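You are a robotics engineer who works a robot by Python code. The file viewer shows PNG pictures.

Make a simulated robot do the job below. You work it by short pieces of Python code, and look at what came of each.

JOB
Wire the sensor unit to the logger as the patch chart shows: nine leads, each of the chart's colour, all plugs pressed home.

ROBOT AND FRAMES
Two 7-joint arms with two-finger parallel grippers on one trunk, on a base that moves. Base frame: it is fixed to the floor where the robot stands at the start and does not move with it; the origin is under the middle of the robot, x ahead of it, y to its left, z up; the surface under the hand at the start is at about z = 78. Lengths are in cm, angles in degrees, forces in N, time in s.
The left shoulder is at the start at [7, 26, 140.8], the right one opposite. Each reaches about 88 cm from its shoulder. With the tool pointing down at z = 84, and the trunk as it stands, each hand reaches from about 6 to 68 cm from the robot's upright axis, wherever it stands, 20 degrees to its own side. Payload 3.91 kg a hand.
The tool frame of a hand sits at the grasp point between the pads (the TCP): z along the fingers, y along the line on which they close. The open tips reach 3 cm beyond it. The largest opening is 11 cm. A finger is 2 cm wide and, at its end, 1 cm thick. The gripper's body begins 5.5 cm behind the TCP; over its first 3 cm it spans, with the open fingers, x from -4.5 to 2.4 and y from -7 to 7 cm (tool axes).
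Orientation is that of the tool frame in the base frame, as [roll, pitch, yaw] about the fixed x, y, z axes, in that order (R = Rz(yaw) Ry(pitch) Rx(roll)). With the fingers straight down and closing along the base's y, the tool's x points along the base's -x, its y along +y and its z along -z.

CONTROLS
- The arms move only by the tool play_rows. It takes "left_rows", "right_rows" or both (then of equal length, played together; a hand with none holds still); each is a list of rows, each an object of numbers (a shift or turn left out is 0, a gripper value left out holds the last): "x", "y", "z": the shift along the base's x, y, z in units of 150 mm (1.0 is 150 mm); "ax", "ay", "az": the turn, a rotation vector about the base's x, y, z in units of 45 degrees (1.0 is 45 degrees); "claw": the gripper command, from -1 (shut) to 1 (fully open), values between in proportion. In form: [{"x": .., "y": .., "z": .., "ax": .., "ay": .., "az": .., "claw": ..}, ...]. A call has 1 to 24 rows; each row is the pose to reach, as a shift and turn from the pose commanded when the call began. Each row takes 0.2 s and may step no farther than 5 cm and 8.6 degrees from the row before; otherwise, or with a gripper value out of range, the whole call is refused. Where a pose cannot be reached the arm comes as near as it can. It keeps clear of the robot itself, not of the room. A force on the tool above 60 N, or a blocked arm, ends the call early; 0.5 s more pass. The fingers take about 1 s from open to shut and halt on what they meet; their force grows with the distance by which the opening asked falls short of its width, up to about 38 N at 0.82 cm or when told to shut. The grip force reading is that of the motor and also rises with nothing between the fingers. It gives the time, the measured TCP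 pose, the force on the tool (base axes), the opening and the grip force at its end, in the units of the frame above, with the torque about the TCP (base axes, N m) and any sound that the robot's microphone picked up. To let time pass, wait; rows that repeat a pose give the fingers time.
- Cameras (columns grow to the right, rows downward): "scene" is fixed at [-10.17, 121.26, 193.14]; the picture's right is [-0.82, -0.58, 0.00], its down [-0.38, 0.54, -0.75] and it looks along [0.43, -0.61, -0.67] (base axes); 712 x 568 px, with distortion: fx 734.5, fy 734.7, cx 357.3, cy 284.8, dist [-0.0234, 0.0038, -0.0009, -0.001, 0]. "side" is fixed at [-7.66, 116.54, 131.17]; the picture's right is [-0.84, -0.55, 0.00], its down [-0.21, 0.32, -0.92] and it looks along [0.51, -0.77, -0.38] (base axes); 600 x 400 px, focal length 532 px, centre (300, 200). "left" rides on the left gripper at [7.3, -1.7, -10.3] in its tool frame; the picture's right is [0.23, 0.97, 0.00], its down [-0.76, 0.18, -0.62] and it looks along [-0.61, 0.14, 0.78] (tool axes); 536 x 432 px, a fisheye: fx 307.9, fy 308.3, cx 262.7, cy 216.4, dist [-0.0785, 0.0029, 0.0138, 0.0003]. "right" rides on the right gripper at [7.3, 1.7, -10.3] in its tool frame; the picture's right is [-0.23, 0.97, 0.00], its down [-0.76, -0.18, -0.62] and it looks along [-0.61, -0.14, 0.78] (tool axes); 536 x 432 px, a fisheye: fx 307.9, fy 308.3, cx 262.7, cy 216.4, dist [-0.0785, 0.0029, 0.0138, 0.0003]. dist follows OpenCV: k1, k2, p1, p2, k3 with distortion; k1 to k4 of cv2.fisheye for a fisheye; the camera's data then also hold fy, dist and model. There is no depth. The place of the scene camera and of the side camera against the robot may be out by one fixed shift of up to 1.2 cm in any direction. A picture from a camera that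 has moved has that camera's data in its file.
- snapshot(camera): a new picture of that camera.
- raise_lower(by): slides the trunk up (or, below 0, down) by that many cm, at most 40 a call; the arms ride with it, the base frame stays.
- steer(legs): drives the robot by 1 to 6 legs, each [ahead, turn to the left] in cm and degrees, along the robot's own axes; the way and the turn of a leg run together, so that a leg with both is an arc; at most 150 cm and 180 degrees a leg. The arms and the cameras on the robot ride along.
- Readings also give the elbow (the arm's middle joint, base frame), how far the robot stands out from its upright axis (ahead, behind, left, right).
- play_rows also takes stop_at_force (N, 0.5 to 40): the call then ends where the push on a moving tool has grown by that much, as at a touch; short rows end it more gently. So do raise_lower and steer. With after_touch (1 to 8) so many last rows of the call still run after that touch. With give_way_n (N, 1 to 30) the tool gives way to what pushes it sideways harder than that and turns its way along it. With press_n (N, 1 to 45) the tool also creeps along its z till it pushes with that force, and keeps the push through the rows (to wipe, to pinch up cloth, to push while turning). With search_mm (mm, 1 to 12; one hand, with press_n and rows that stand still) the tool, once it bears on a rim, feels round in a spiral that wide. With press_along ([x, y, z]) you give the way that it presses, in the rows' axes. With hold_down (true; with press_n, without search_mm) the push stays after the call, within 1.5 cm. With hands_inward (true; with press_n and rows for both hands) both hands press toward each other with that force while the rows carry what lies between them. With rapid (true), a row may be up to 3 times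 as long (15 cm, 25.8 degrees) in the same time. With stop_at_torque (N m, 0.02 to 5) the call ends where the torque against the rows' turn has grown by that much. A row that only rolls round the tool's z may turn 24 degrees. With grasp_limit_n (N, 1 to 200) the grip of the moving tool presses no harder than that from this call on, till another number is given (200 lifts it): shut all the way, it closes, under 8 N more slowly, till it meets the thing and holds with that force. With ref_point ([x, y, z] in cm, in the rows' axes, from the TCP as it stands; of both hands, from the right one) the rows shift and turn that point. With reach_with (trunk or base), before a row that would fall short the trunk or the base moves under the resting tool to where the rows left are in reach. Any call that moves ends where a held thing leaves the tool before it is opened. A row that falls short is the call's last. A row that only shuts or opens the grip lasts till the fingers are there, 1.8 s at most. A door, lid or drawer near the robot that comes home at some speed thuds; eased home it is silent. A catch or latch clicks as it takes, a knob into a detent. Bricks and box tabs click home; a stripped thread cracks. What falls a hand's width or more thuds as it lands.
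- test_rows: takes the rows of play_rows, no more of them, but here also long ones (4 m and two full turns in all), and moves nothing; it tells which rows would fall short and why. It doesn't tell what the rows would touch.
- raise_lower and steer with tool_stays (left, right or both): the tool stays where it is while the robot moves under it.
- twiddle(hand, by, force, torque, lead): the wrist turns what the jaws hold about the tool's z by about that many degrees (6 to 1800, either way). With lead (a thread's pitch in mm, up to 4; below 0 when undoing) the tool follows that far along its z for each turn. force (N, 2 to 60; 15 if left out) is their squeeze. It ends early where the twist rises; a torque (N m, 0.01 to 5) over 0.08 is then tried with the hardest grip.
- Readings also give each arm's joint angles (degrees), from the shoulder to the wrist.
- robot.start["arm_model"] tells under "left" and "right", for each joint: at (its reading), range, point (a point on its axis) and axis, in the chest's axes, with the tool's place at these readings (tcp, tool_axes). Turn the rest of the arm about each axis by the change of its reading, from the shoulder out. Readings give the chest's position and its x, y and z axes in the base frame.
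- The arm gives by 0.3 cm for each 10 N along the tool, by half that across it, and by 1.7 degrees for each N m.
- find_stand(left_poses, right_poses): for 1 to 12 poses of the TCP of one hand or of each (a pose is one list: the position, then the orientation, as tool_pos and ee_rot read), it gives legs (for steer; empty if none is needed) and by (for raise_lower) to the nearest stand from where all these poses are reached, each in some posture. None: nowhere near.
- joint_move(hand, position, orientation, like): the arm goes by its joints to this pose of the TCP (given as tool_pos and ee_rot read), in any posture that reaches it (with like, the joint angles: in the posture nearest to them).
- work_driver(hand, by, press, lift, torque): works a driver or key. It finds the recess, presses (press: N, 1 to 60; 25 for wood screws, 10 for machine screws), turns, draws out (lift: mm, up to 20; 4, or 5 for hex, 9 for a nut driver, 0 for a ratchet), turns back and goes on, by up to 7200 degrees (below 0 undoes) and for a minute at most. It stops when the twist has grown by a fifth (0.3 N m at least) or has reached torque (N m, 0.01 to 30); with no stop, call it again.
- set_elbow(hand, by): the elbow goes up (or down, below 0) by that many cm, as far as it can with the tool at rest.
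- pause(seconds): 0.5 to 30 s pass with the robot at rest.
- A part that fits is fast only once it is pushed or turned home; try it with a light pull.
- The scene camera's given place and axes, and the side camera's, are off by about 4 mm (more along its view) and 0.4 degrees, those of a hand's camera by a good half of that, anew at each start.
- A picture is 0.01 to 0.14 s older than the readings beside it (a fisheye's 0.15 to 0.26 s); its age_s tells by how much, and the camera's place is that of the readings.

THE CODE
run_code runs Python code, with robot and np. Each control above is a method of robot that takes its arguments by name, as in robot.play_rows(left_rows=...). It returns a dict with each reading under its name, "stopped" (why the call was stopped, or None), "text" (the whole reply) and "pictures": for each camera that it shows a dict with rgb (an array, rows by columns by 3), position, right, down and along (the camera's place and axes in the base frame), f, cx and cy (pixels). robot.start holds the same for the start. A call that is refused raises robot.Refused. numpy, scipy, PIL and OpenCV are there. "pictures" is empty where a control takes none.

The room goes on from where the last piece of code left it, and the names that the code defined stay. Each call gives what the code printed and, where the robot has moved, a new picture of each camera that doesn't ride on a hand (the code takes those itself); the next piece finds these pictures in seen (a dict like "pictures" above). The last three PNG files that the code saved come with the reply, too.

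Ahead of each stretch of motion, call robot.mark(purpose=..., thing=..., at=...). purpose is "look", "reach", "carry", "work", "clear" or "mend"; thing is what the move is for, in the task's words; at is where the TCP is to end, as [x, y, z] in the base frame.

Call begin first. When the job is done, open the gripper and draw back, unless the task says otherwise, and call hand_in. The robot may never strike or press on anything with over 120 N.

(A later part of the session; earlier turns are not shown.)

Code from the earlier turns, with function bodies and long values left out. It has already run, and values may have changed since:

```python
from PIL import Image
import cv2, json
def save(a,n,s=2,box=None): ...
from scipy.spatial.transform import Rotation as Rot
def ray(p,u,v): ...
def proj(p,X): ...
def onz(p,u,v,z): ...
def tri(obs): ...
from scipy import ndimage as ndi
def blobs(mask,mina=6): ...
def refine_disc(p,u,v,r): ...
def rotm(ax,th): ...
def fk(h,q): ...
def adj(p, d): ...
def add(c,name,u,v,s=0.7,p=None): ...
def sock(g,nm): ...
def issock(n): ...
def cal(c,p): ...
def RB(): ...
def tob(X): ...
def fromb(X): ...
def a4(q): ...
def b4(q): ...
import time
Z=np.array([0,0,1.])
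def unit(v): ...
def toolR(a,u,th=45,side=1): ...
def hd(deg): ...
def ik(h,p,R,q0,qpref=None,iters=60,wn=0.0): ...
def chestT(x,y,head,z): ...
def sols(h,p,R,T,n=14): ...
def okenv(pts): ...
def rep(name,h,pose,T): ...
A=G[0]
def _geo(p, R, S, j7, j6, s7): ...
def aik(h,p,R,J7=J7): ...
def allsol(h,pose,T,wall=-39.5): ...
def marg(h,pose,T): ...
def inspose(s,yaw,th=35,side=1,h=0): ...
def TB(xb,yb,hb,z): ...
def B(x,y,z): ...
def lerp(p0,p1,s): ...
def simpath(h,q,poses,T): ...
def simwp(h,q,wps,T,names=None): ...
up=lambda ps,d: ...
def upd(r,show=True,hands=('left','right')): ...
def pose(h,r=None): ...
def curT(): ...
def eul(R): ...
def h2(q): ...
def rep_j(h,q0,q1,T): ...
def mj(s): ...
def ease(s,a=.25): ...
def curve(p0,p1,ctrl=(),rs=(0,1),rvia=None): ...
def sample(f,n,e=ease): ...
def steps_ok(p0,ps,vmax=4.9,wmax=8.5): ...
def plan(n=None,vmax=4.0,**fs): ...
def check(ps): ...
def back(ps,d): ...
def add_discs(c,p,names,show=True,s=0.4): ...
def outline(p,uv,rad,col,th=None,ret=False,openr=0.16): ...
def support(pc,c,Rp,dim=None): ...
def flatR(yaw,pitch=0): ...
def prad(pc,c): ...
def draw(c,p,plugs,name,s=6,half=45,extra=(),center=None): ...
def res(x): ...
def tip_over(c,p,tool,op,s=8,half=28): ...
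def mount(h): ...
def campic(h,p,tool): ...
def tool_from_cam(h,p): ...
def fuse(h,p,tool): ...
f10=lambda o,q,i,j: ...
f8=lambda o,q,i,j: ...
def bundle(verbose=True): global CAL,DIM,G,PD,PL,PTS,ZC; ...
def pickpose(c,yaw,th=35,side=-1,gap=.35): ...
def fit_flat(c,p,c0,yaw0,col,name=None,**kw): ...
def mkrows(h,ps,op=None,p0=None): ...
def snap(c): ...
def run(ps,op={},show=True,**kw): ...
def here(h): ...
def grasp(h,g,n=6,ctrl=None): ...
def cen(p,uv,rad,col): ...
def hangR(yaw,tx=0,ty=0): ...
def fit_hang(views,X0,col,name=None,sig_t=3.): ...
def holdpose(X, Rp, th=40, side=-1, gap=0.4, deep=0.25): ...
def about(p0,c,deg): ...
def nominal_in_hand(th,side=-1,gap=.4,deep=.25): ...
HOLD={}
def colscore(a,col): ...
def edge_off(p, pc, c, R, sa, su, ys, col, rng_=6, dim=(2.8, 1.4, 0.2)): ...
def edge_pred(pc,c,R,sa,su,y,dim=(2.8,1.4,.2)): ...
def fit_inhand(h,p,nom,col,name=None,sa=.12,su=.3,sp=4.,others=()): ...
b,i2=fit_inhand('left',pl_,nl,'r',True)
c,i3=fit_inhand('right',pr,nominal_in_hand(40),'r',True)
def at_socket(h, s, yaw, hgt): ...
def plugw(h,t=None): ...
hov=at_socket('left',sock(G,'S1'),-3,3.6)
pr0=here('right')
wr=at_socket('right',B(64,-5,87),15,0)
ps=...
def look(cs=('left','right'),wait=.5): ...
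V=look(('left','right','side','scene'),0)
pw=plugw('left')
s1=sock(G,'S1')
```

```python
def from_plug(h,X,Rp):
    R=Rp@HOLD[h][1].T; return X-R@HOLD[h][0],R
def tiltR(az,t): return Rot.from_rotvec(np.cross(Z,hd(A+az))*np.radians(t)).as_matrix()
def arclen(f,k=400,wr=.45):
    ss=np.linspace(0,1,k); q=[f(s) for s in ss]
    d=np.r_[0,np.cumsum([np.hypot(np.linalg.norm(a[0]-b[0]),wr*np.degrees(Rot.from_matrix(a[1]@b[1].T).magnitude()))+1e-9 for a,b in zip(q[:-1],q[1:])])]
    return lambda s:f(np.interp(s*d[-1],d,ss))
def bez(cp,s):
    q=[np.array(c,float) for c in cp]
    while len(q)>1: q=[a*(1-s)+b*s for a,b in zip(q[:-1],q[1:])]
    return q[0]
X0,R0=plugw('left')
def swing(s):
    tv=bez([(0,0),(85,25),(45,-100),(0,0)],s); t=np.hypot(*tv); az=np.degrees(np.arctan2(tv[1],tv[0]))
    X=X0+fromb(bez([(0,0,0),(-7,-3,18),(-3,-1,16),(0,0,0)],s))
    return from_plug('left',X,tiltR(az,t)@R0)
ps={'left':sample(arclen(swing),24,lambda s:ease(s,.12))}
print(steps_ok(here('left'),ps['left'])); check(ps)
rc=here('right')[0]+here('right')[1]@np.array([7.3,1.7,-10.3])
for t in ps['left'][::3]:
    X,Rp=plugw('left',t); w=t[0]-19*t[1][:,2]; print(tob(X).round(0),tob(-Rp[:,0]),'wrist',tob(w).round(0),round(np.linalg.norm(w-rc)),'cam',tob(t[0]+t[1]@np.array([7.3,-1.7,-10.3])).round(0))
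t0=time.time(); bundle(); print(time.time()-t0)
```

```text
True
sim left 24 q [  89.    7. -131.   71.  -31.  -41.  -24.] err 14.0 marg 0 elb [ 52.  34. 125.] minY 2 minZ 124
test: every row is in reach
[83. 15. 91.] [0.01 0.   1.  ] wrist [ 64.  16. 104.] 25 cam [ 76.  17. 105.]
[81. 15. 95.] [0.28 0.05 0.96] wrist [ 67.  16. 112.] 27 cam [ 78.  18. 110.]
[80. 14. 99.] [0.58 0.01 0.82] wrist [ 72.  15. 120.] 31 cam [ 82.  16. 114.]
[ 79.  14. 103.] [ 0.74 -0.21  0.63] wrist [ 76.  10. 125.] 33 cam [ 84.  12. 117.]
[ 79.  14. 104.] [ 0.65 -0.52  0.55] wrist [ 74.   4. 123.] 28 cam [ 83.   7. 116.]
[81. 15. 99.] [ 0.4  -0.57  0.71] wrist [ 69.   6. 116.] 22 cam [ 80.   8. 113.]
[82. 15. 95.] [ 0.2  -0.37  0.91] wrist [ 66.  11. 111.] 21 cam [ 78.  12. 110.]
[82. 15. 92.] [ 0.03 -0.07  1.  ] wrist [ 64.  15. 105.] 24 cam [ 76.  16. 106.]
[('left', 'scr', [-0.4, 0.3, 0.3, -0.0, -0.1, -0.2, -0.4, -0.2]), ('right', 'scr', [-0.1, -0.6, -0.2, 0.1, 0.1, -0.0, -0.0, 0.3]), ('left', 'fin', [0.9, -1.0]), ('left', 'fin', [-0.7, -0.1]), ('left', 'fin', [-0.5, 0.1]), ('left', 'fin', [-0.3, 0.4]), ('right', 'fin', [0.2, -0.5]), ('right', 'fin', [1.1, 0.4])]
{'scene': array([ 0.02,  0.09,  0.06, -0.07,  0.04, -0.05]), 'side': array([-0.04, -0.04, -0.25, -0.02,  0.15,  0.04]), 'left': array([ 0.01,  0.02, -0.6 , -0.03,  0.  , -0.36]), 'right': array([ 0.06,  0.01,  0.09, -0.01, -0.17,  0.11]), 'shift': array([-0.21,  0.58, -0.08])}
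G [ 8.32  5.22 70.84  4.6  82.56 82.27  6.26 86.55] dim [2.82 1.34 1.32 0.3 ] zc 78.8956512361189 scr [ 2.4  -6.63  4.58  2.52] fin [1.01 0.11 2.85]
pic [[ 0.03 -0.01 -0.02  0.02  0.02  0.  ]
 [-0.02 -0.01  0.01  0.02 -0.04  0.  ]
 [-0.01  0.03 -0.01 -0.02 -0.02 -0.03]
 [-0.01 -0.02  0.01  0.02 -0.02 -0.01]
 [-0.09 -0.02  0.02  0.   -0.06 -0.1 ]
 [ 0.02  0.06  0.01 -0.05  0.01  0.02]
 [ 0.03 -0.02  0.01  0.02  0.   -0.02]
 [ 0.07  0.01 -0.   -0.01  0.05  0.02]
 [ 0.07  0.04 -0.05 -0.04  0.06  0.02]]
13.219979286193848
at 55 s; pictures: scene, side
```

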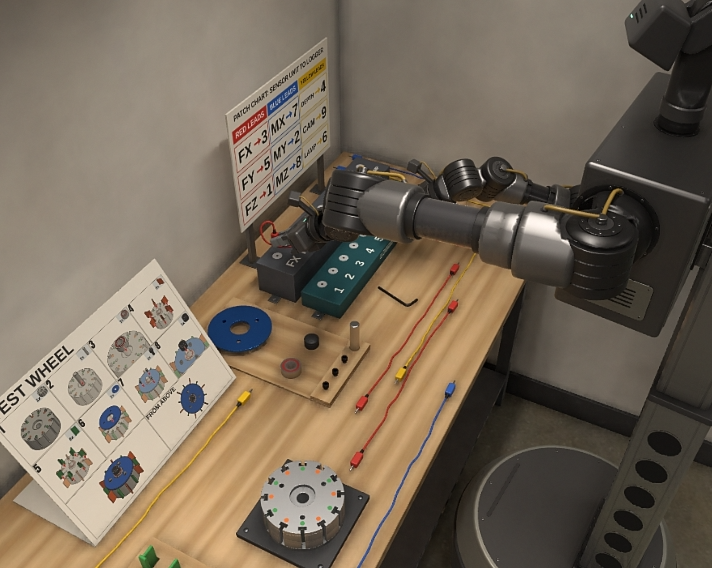

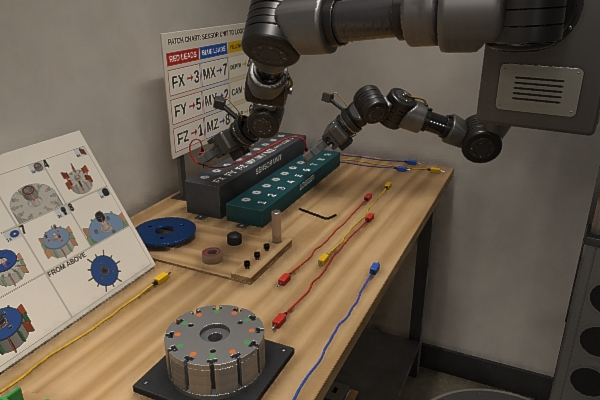

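```python
def swing(s):
    tv=bez([(0,0),(80,20),(35,-100),(0,0)],s); t=np.hypot(*tv); az=np.degrees(np.arctan2(tv[1],tv[0]))
    X=X0+fromb(bez([(0,0,0),(-14,-2,17),(-10,1,15),(0,0,0)],s))
    return from_plug('left',X,tiltR(az,t)@R0)
ps={'left':sample(arclen(swing),24,lambda s:ease(s,.12))}
ok=steps_ok(here('left'),ps['left']) and check(ps)
print([round(np.linalg.norm(t[0]-19*t[1][:,2]-rc)) for t in ps['left']])
if ok:
    robot.mark(purpose='mend',thing='red lead caught on its pin',at=ps['left'][-1][0].tolist())
    run(ps); V=look(('left','right','side','scene'),1)
    save(V['side']['rgb'],'a.png',5,(170,70,420,240))
```

```text
sim left 24 q [  90.    5. -135.   71.  -30.  -39.  -19.] err 0.0 marg 0 elb [ 52.  33. 126.] minY 1 minZ 124
test: every row is in reach
[25, 25, 25, 26, 28, 29, 30, 30, 30, 30, 28, 26, 24, 22, 20, 20, 20, 20, 21, 22, 23, 24, 24, 24]
t 60.3 stopped None chest [  4.2   10.8  127.62]
  left posB [79.96 15.45 92.81] rot [-179.6, -55.0, 5.2] F [0.3, 0.9, -0.1] open 1.25 gf 37.7 q [  87.    9. -126.   70.  -31.  -42.  -29.] elbB [ 52.  35. 124.]
  extra {"left joints allow a turn about the tool's z of": [160.0, -310.0]}
at 60 s; pictures: scene, side, l.png, r.png, a.png
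```

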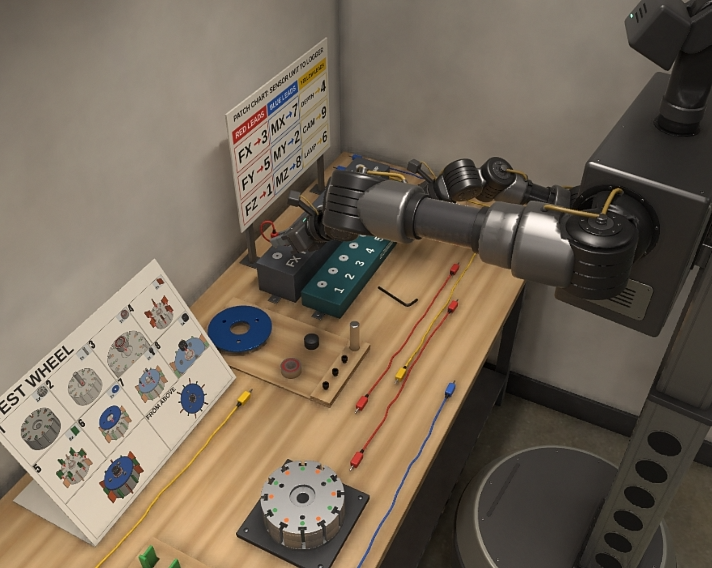

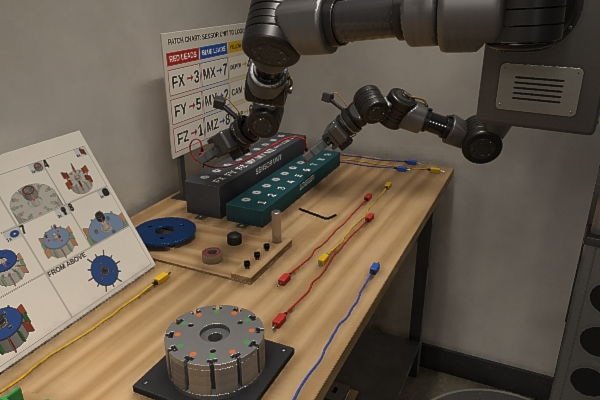

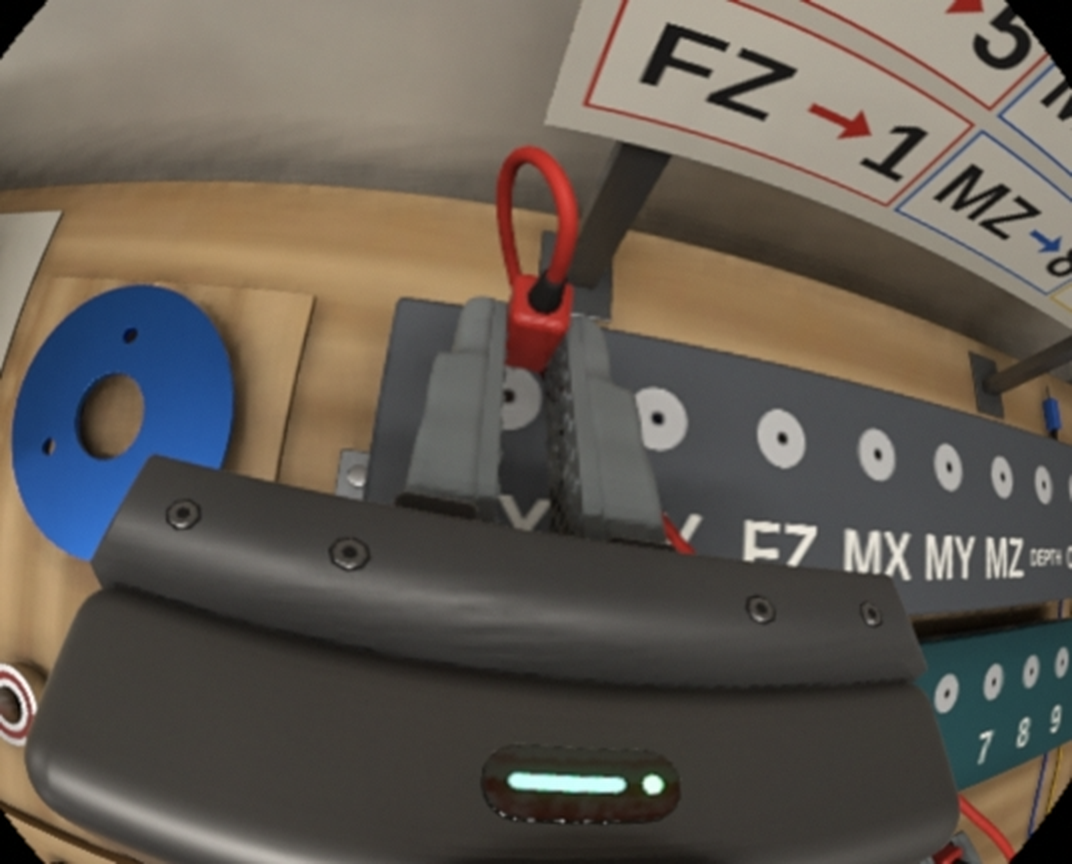

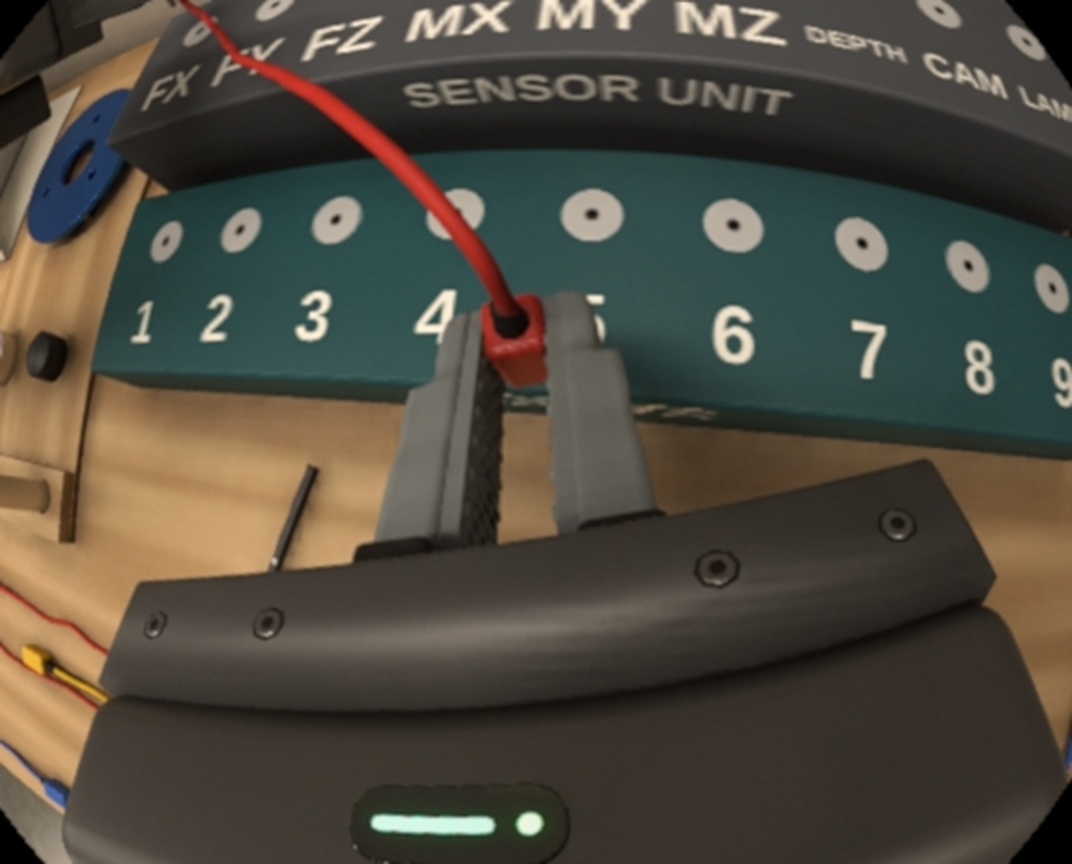

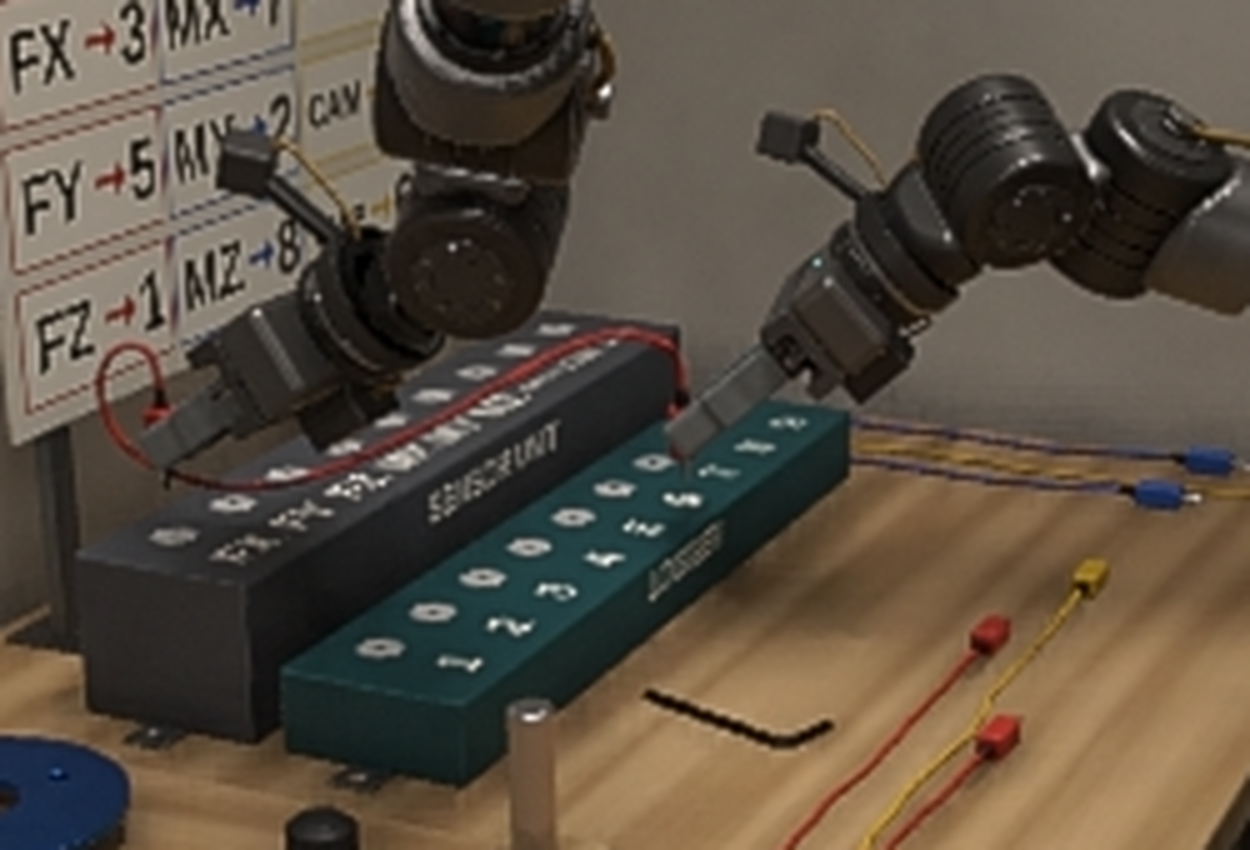

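```python
NS=28; CL=42.6; SL=CL/NS; REL=2.1   # flexible length between the two strain reliefs; relief end is REL behind plug centre
CP=dict(ell=12.,gj=1.,wp=70.)       # gravity length, GJ/EI, plug weight in cm of cord
def skew(v):
    S=np.zeros(v.shape[:-1]+(3,3)); S[...,0,1]=-v[...,2];S[...,0,2]=v[...,1];S[...,1,0]=v[...,2];S[...,1,2]=-v[...,0];S[...,2,0]=-v[...,1];S[...,2,1]=v[...,0]; return S
def expm(w):
    t=np.linalg.norm(w,axis=-1)[...,None,None]+1e-12; K=skew(w); return np.eye(3)+np.sin(t)/t*K+(1-np.cos(t))/t**2*K@K
def logm(R):
    v=np.stack([R[...,2,1]-R[...,1,2],R[...,0,2]-R[...,2,0],R[...,1,0]-R[...,0,1]],-1)/2; s=np.linalg.norm(v,axis=-1); c=(np.trace(R,axis1=-2,axis2=-1)-1)/2
    return v*(np.arctan2(s,c)/(s+1e-12))[...,None]
def obox(c,R,h): return (np.array(c,float),R,np.array(h,float))
def env():
    Rb=RB(); l5=tob(sock(G,'L5')); s5=tob(sock(G,'S5'))
    return [obox(B(64,30,68.2),Rb,(32,74,10)),obox(B(l5[0]-2,l5[1],l5[2]-10),Rb,(4.6,24.3,10)),obox(B(s5[0]-1.9,s5[1],s5[2]-10),Rb,(4.6,24.3,10)),obox(B(94.2,-7,105),Rb,(2,21.5,15))]
def handboxes(t,op=1.3):
    p,R=t; f=lambda c,h:obox(p+R@np.array(c),R,h)
    return [f((0,s*(op/2+.6),-1.3),(1,.6,4.3)) for s in(-1,1)]+[f((0,0,-9),(2.4,6,3.5)),f((-3,0,-9),(1.5,2.5,2.5)),f((0,0,-18),(4,4,6))]
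def nodes(F,p1): return p1[0]-p1[1][:,0]*REL+np.vstack([np.zeros(3),np.cumsum(F[:,:,0]*SL,0)])
FLIP=np.diag([-1,-1,1.])
LAP=np.diag(np.r_[3,2*np.ones(NS-2),3])-np.eye(NS,k=1)-np.eye(NS,k=-1)
def relax(F,p1,p2,boxes,it=60,mu=.004):
    # p1=(centre,frame) of first plug; p2 the same or None (hangs free). frames: x along cord from 1 to 2
    w=1/CP['ell']**3; F=F.copy(); Fa=p1[1]@FLIP; K=3.
    bc=np.array([b[0] for b in boxes]); bR=np.array([b[1] for b in boxes]); bh=np.array([b[2] for b in boxes])+.2
    for k in range(it):
        X=nodes(F,p1); t=F[:,:,0]*SL; al=np.concatenate([Fa[None],F,(p2[1] if p2 else F[-1])[None]])
        om=logm(al[1:]@al[:-1].transpose(0,2,1)); tm=al[1:,:,0]+al[:-1,:,0]; tm/=np.linalg.norm(tm,axis=1)[:,None]+1e-9
        m=(om+(CP['gj']-1)*tm*(om*tm).sum(1)[:,None])/SL; m[0]*=2; m[-1]*=2
        f=np.zeros((NS+1,3)); f[:,2]=-w*SL; H=np.kron(LAP*max(1,CP['gj'])/SL+mu*np.eye(NS),np.eye(3)); St=-skew(t)
        rows=[]
        if p2:
            e=p2[0]-p2[1][:,0]*REL-X[-1]; f[-1]+=K*e; J=np.hstack(St); H+=K*J.T@J
        else: f[-1,2]-=w*CP['wp']
        loc=np.einsum('bij,nbi->nbj',bR,X[:,None]-bc); pen=bh-np.abs(loc); d=pen.min(2); ax=pen.argmin(2)
        for n,b_ in zip(*np.nonzero(d>0)):
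            if n<1 or (p2 and n==NS): continue
            nn=bR[b_][:,ax[n,b_]]*np.sign(loc[n,b_,ax[n,b_]]); f[n]+=.6*d[n,b_]*nn; j=np.zeros((NS,3)); j[:n]=np.cross(t[:n],nn); rows.append(j.ravel())
        if rows: Jc=np.array(rows); H+=.6*Jc.T@Jc
        fs=np.cumsum(f[::-1],0)[::-1][1:]; tau=m[1:]-m[:-1]+np.cross(t,fs)
        H+=np.kron(np.diag(np.minimum(np.maximum((t*fs).sum(1),0),1.)),np.eye(3))
        dl=np.linalg.solve(H,tau.ravel()).reshape(NS,3); mx=np.abs(dl).max()
        if mx>.12: dl*=.12/mx
        F=expm(dl)@F
        if mx<3e-4: break
    return F
def hang_state(p1):
    F=np.repeat((p1[1]@FLIP)[None],NS,0); return relax(F,p1,None,[obox((0,0,-100),np.eye(3),(1,1,1))],250)
def overlay(c,p,Xs,name=None,s=3,box=None,cols=((0,255,0),(255,0,255),(0,255,255),(255,255,255))):
    H_,W_=p['rgb'].shape[:2]; box=box or (0,0,W_,H_); im=np.array(Image.fromarray(p['rgb']).crop(box).resize(((box[2]-box[0])*s,(box[3]-box[1])*s),Image.LANCZOS))
    for i,X in enumerate(Xs):
        uv=((proj(cal(c,p),X)-box[:2]+.5)*s).astype(np.int32); cv2.polylines(im,[uv],False,cols[i%len(cols)],1,cv2.LINE_AA)
    if name: Image.fromarray(im).save(name)
    return im
# replay: handover state -> present state
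tl0=(B(59.41,-10.19,131.78),Rot.from_euler('xyz',[179.8,40,121.1],degrees=True).as_matrix())
t0=time.time()
for ell,wp in((12,70),(10,50),(14,90),(10,25)):
    CP.update(ell=ell,wp=wp); p1=plugw('left',tl0); F=hang_state(p1); print(ell,wp,tob(nodes(F,p1)[-1]+F[-1][:,0]*REL))
print(time.time()-t0)
def snap_frame(Rp,Ff):
    c=[Rp@Rot.from_euler('x',90*k,degrees=True).as_matrix() for k in range(4)]; return int(np.argmax([np.trace(x.T@Ff) for x in c]))
def rollk(p,k): return p[0],p[1]@Rot.from_euler('x',90*k,degrees=True).as_matrix()
tr0=(B(55.61,-6.06,88.19),Rot.from_euler('xyz',[-179.5,-49.9,34.7],degrees=True).as_matrix())
outs=[]
for ell,gj in((12,1),(15,1),(12,.5),(12,2)):
    CP.update(ell=ell,wp=70*(ell/12)**3,gj=gj); p1=plugw('left',tl0); F=hang_state(p1); kk=snap_frame(plugw('right',tr0)[1],F[-1])
    for a_,b_ in zip(sample(curve(tl0,here('left'),[B(68,4,122),B(79,15,106)]),20),sample(curve(tr0,here('right')),20)):
        p1=plugw('left',a_); F=relax(F,p1,rollk(plugw('right',b_),kk),env(),30)
    F=relax(F,p1,rollk(plugw('right',b_),kk),env(),200); outs.append(nodes(F,p1))
print(time.time()-t0)
overlay('side',V['side'],outs,'a.png',6,(170,100,340,200)); overlay('left',V['left'],outs,'b.png',2); overlay('right',V['right'],outs,'c.png',2)
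```

```text
12 70 [57.16 -4.85 86.3 ]
10 50 [57.51 -5.67 85.95]
14 90 [56.82 -4.03 86.65]
10 25 [57.16 -4.83 86.29]
0.3075716495513916
3.4046385288238525
at 60 s; pictures: a.png, b.png, c.png
```

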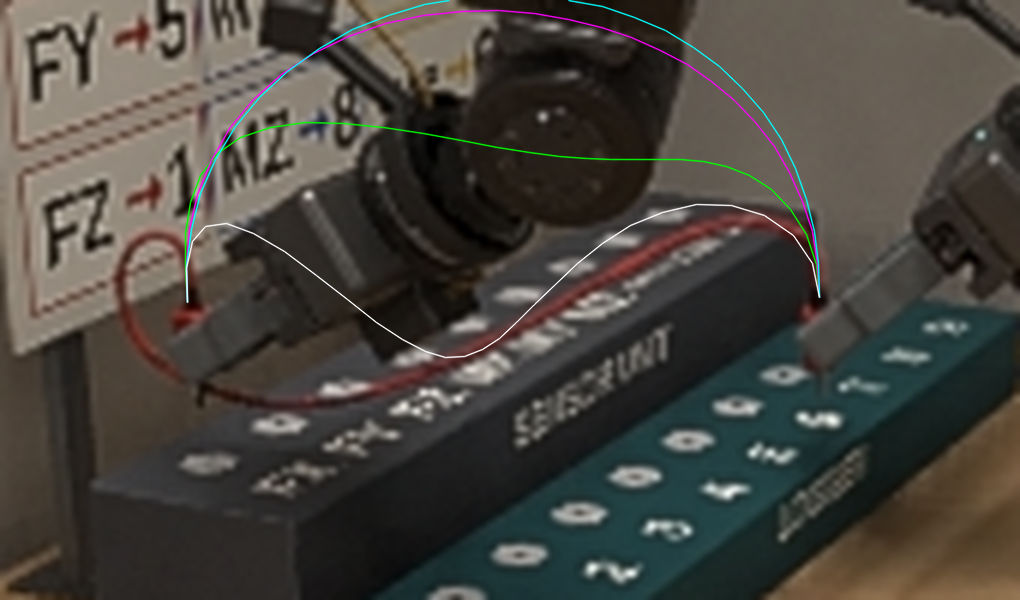

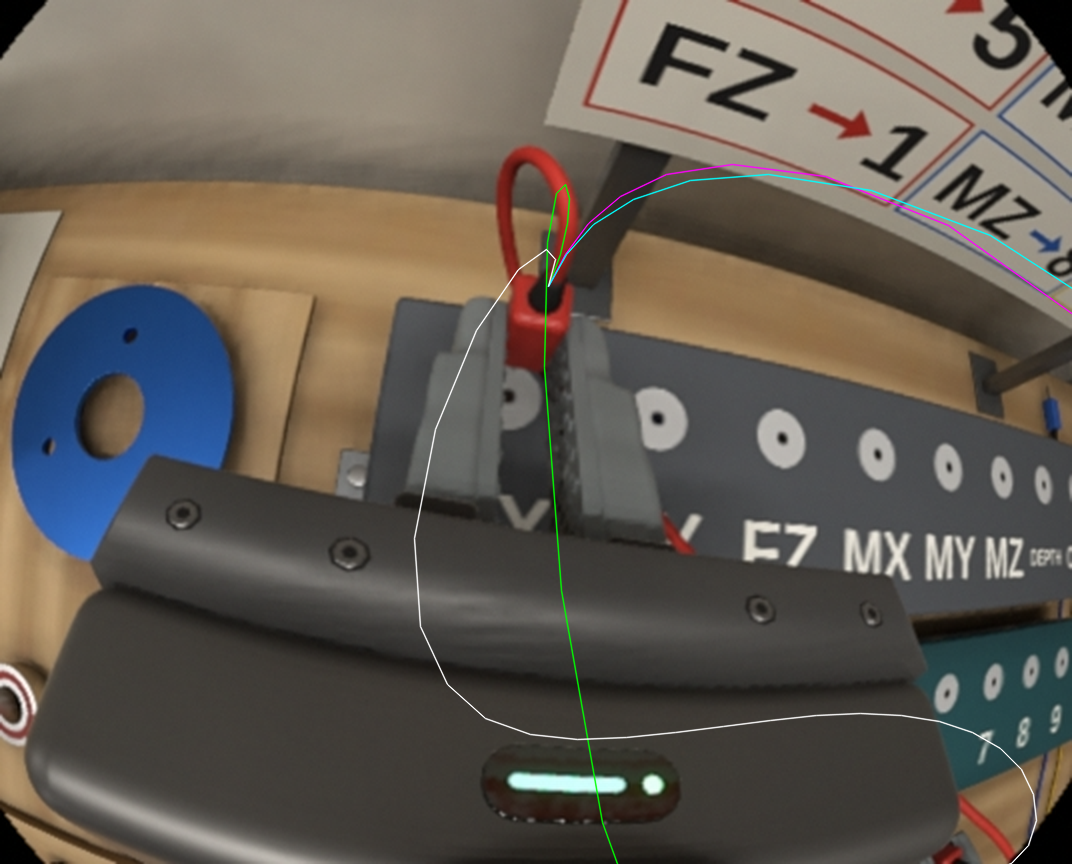

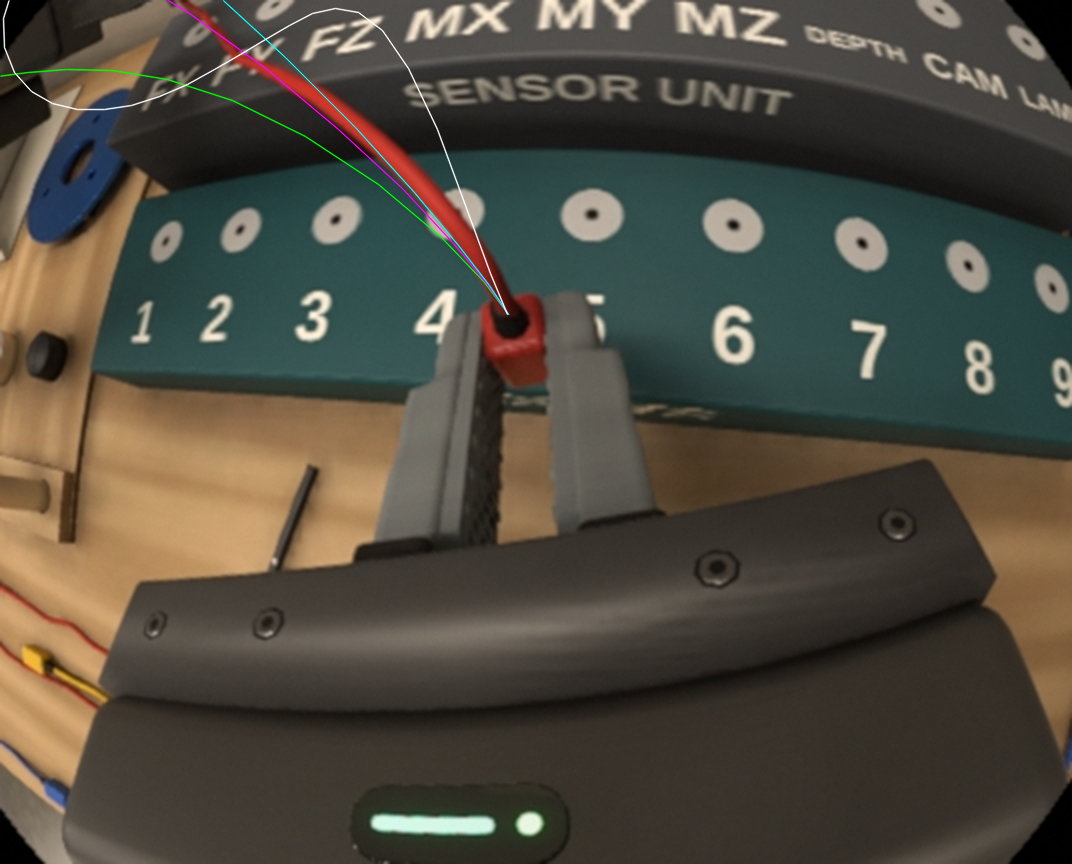

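```python
def cord_cost(c,p,X,col='r'):
    m=colscore(p['rgb'],col)>.2; dt=ndi.distance_transform_edt(~m); pc=cal(c,p); uv=proj(pc,X); H_,W_=m.shape
    k=(uv[:,0]>0)&(uv[:,0]<W_-1)&(uv[:,1]>0)&(uv[:,1]<H_-1)
    d=ndi.map_coordinates(dt,[uv[k,1],uv[k,0]],order=1)*np.linalg.norm(X[k]-pc['position'],axis=1)/pc['f']; return d
RES={}
for ell in (6.5,8,10,12):
  for gj in (1,2,4,12):
    CP.update(ell=ell,wp=max(0,106*(ell/12)**3-36),gj=gj); p1=plugw('left',tl0); F=hang_state(p1); kk=snap_frame(plugw('right',tr0)[1],F[-1])
    for a_,b_ in zip(sample(curve(tl0,here('left'),[B(68,4,122),B(79,15,106)]),20),sample(curve(tr0,here('right')),20)):
        p1=plugw('left',a_); F=relax(F,p1,rollk(plugw('right',b_),kk),env()+handboxes(a_),30)
    F=relax(F,p1,rollk(plugw('right',b_),kk),env()+handboxes(a_),200); RES[ell,gj]=F; print(ell,gj,cord_cost('side',V['side'],nodes(F,p1)).mean().round(2),end=' | ')
  print()
ks=sorted(RES,key=lambda k:cord_cost('side',V['side'],nodes(RES[k],p1)).mean())[:4]; print(ks); outs=[nodes(RES[k],p1) for k in ks]
overlay('side',V['side'],outs,'a.png',6,(170,100,340,200)); overlay('left',V['left'],outs,'b.png',2); overlay('right',V['right'],outs,'c.png',2)
```

```text
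6.5 1 2.65 | 6.5 2 2.42 | 6.5 4 1.61 | 6.5 12 1.73 | 
8 1 1.6 | 8 2 1.44 | 8 4 1.07 | 8 12 1.09 | 
10 1 1.07 | 10 2 1.12 | 10 4 0.69 | 10 12 0.98 | 
12 1 1.1 | 12 2 1.25 | 12 4 0.81 | 12 12 1.12 | 
[(10, 4), (12, 4), (10, 12), (10, 1)]
at 60 s; pictures: a.png, b.png, c.png
```

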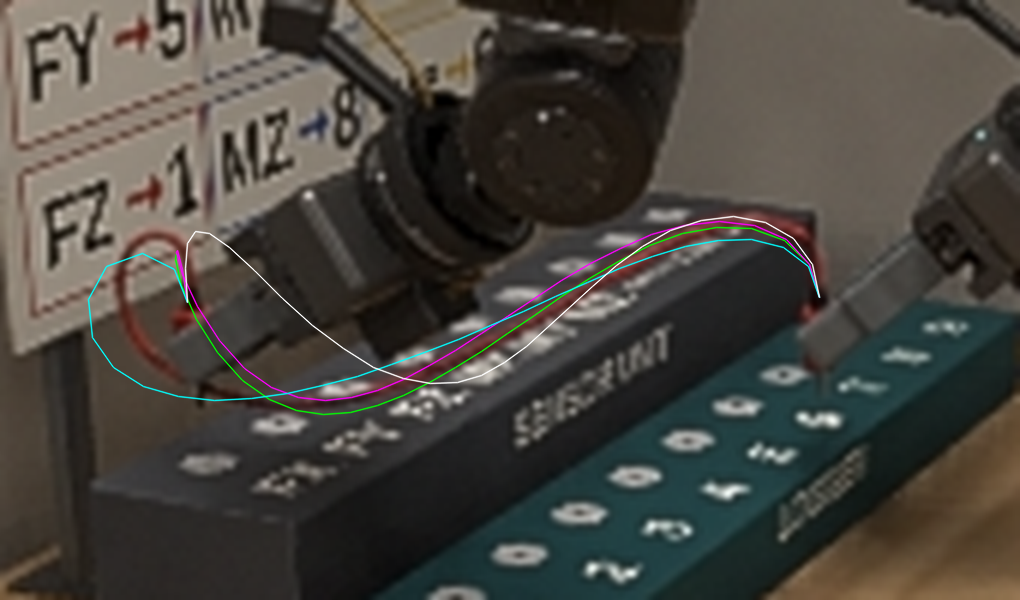

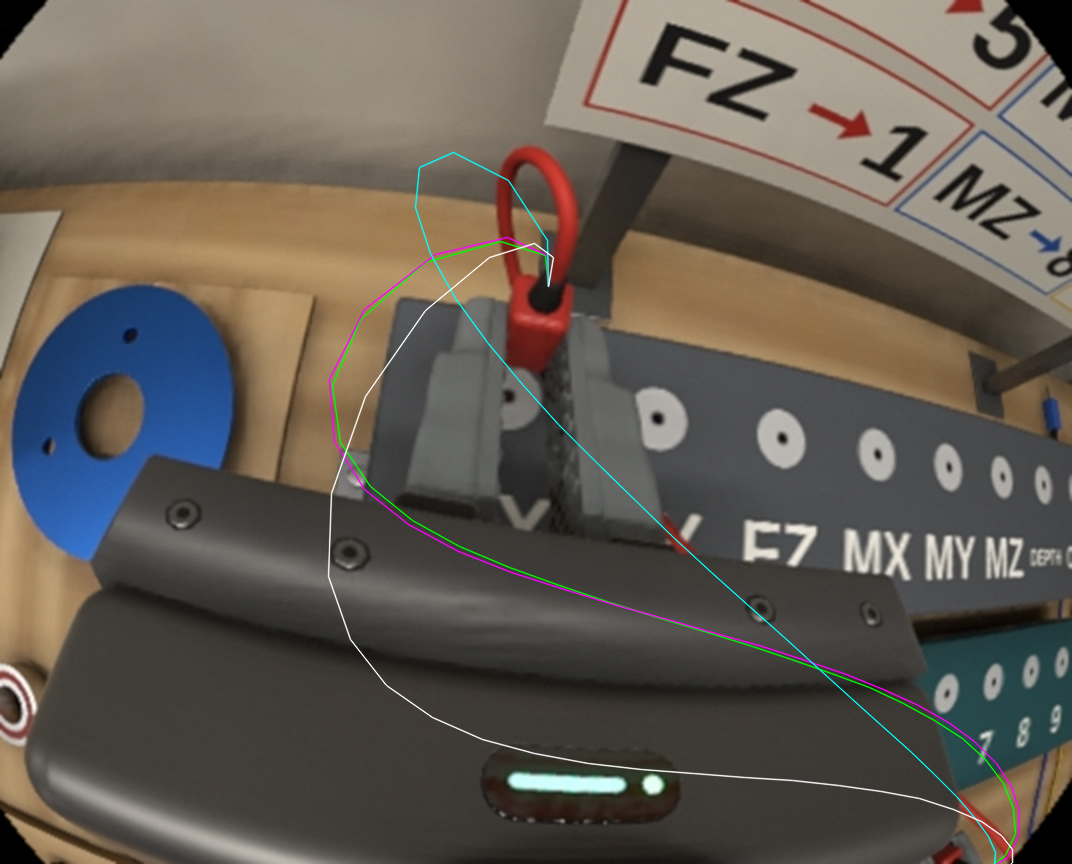

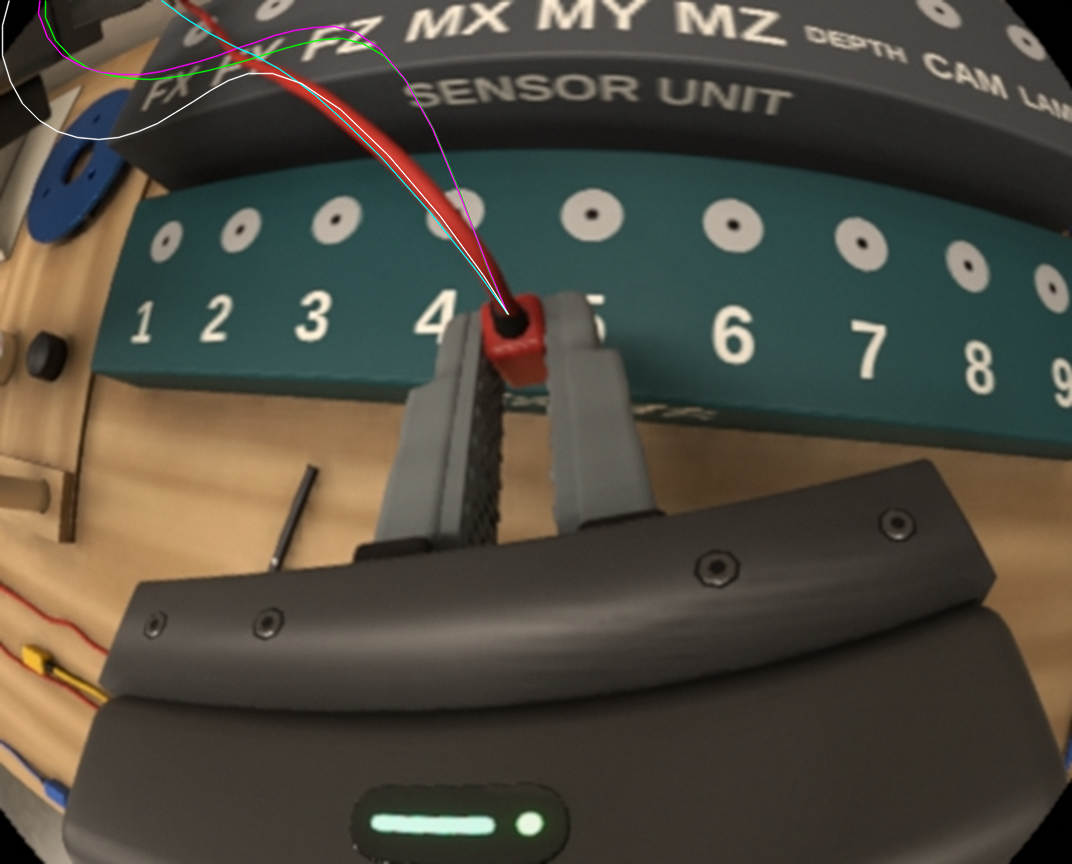

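```python
def relax(F,p1,p2,boxes,it=60,mu=.01):
    w=1/CP['ell']**3; F=F.copy(); Fa=p1[1]@FLIP; K=3.; gj=CP['gj']
    bc=np.array([b[0] for b in boxes]); bR=np.array([b[1] for b in boxes]); bh=np.array([b[2] for b in boxes])+.2; ii=np.arange(NS)
    for k in range(it):
        X=nodes(F,p1); t=F[:,:,0]*SL; al=np.concatenate([Fa[None],F,(p2[1] if p2 else F[-1])[None]])
        om=logm(al[1:]@al[:-1].transpose(0,2,1)); tm=al[1:,:,0]+al[:-1,:,0]; tm/=np.linalg.norm(tm,axis=1)[:,None]+1e-9
        Km=(np.eye(3)+(gj-1)*tm[:,:,None]*tm[:,None,:])/SL; Km[0]*=1.3; Km[-1]*=1.3 if p2 else 0
        m=np.einsum('nij,nj->ni',Km,om)
        H4=np.zeros((NS,3,NS,3)); H4[ii,:,ii,:]=Km[:-1]+Km[1:]+mu*np.eye(3); H4[ii[:-1],:,ii[1:],:]=-Km[1:-1]; H4[ii[1:],:,ii[:-1],:]=-Km[1:-1]; H=H4.reshape(3*NS,3*NS)
        f=np.zeros((NS+1,3)); f[:,2]=-w*SL; St=-skew(t); rows=[]
        if p2:
            e=p2[0]-p2[1][:,0]*REL-X[-1]; f[-1]+=K*e; J=np.hstack(St); H+=K*J.T@J
        else: f[-1,2]-=w*CP['wp']
        loc=np.einsum('bij,nbi->nbj',bR,X[:,None]-bc); pen=bh-np.abs(loc); d=pen.min(2); ax=pen.argmin(2)
        for n,b_ in zip(*np.nonzero(d>0)):
            if n<1 or (p2 and n==NS): continue
            nn=bR[b_][:,ax[n,b_]]*np.sign(loc[n,b_,ax[n,b_]]); f[n]+=.4*d[n,b_]*nn; j=np.zeros((NS,3)); j[:n]=np.cross(t[:n],nn); rows.append(j.ravel())
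        if rows: Jc=np.array(rows); H+=.4*Jc.T@Jc
        fs=np.cumsum(f[::-1],0)[::-1][1:]; tau=m[1:]-m[:-1]+np.cross(t,fs)
        H[np.diag_indices(3*NS)]+=np.repeat(np.minimum(np.maximum((t*fs).sum(1),0),1.),3)
        dl=np.linalg.solve(H,tau.ravel()).reshape(NS,3); mx=np.abs(dl).max()
        if mx>.08: dl*=.08/mx
        F=expm(dl)@F
        if mx<3e-4: break
    return F
def follow(F,kk,pa,pb,boxes=lambda a,b:env(),it=25,fin=150):
    for a_,b_ in zip(pa,pb): F=relax(F,a_,rollk(b_,kk),boxes(a_,b_),it)
    return relax(F,a_,rollk(b_,kk),boxes(a_,b_),fin)
RES={}
pa=[plugw('left',x) for x in sample(curve(tl0,here('left'),[B(68,4,122),B(79,15,106)]),24)]; pb=[plugw('right',x) for x in sample(curve(tr0,here('right')),24)]
for ell in (8,10,12,15):
  for gj in (8,20,60):
    CP.update(ell=ell,wp=max(0,106*(ell/12)**3-36),gj=gj); p1=plugw('left',tl0); F=hang_state(p1); kk=snap_frame(plugw('right',tr0)[1],F[-1])
    RES[ell,gj]=F=follow(F,kk,pa,pb); print(ell,gj,cord_cost('side',V['side'],nodes(F,pa[-1])).mean().round(2),end=' | ')
  print()
ks=sorted(RES,key=lambda k:cord_cost('side',V['side'],nodes(RES[k],pa[-1])).mean())[:4]; print(ks); outs=[nodes(RES[k],pa[-1]) for k in ks]
overlay('side',V['side'],outs,'a.png',6,(170,100,340,200)); overlay('left',V['left'],outs,'b.png',2); overlay('right',V['right'],outs,'c.png',2)
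```

```text
8 8 1.43 | 8 20 1.44 | 8 60 1.45 | 
10 8 1.03 | 10 20 1.04 | 10 60 1.05 | 
12 8 1.08 | 12 20 1.09 | 12 60 1.1 | 
15 8 1.17 | 15 20 1.18 | 15 60 1.18 | 
[(10, 8), (10, 20), (10, 60), (12, 8)]
at 60 s; pictures: a.png, b.png, c.png
```

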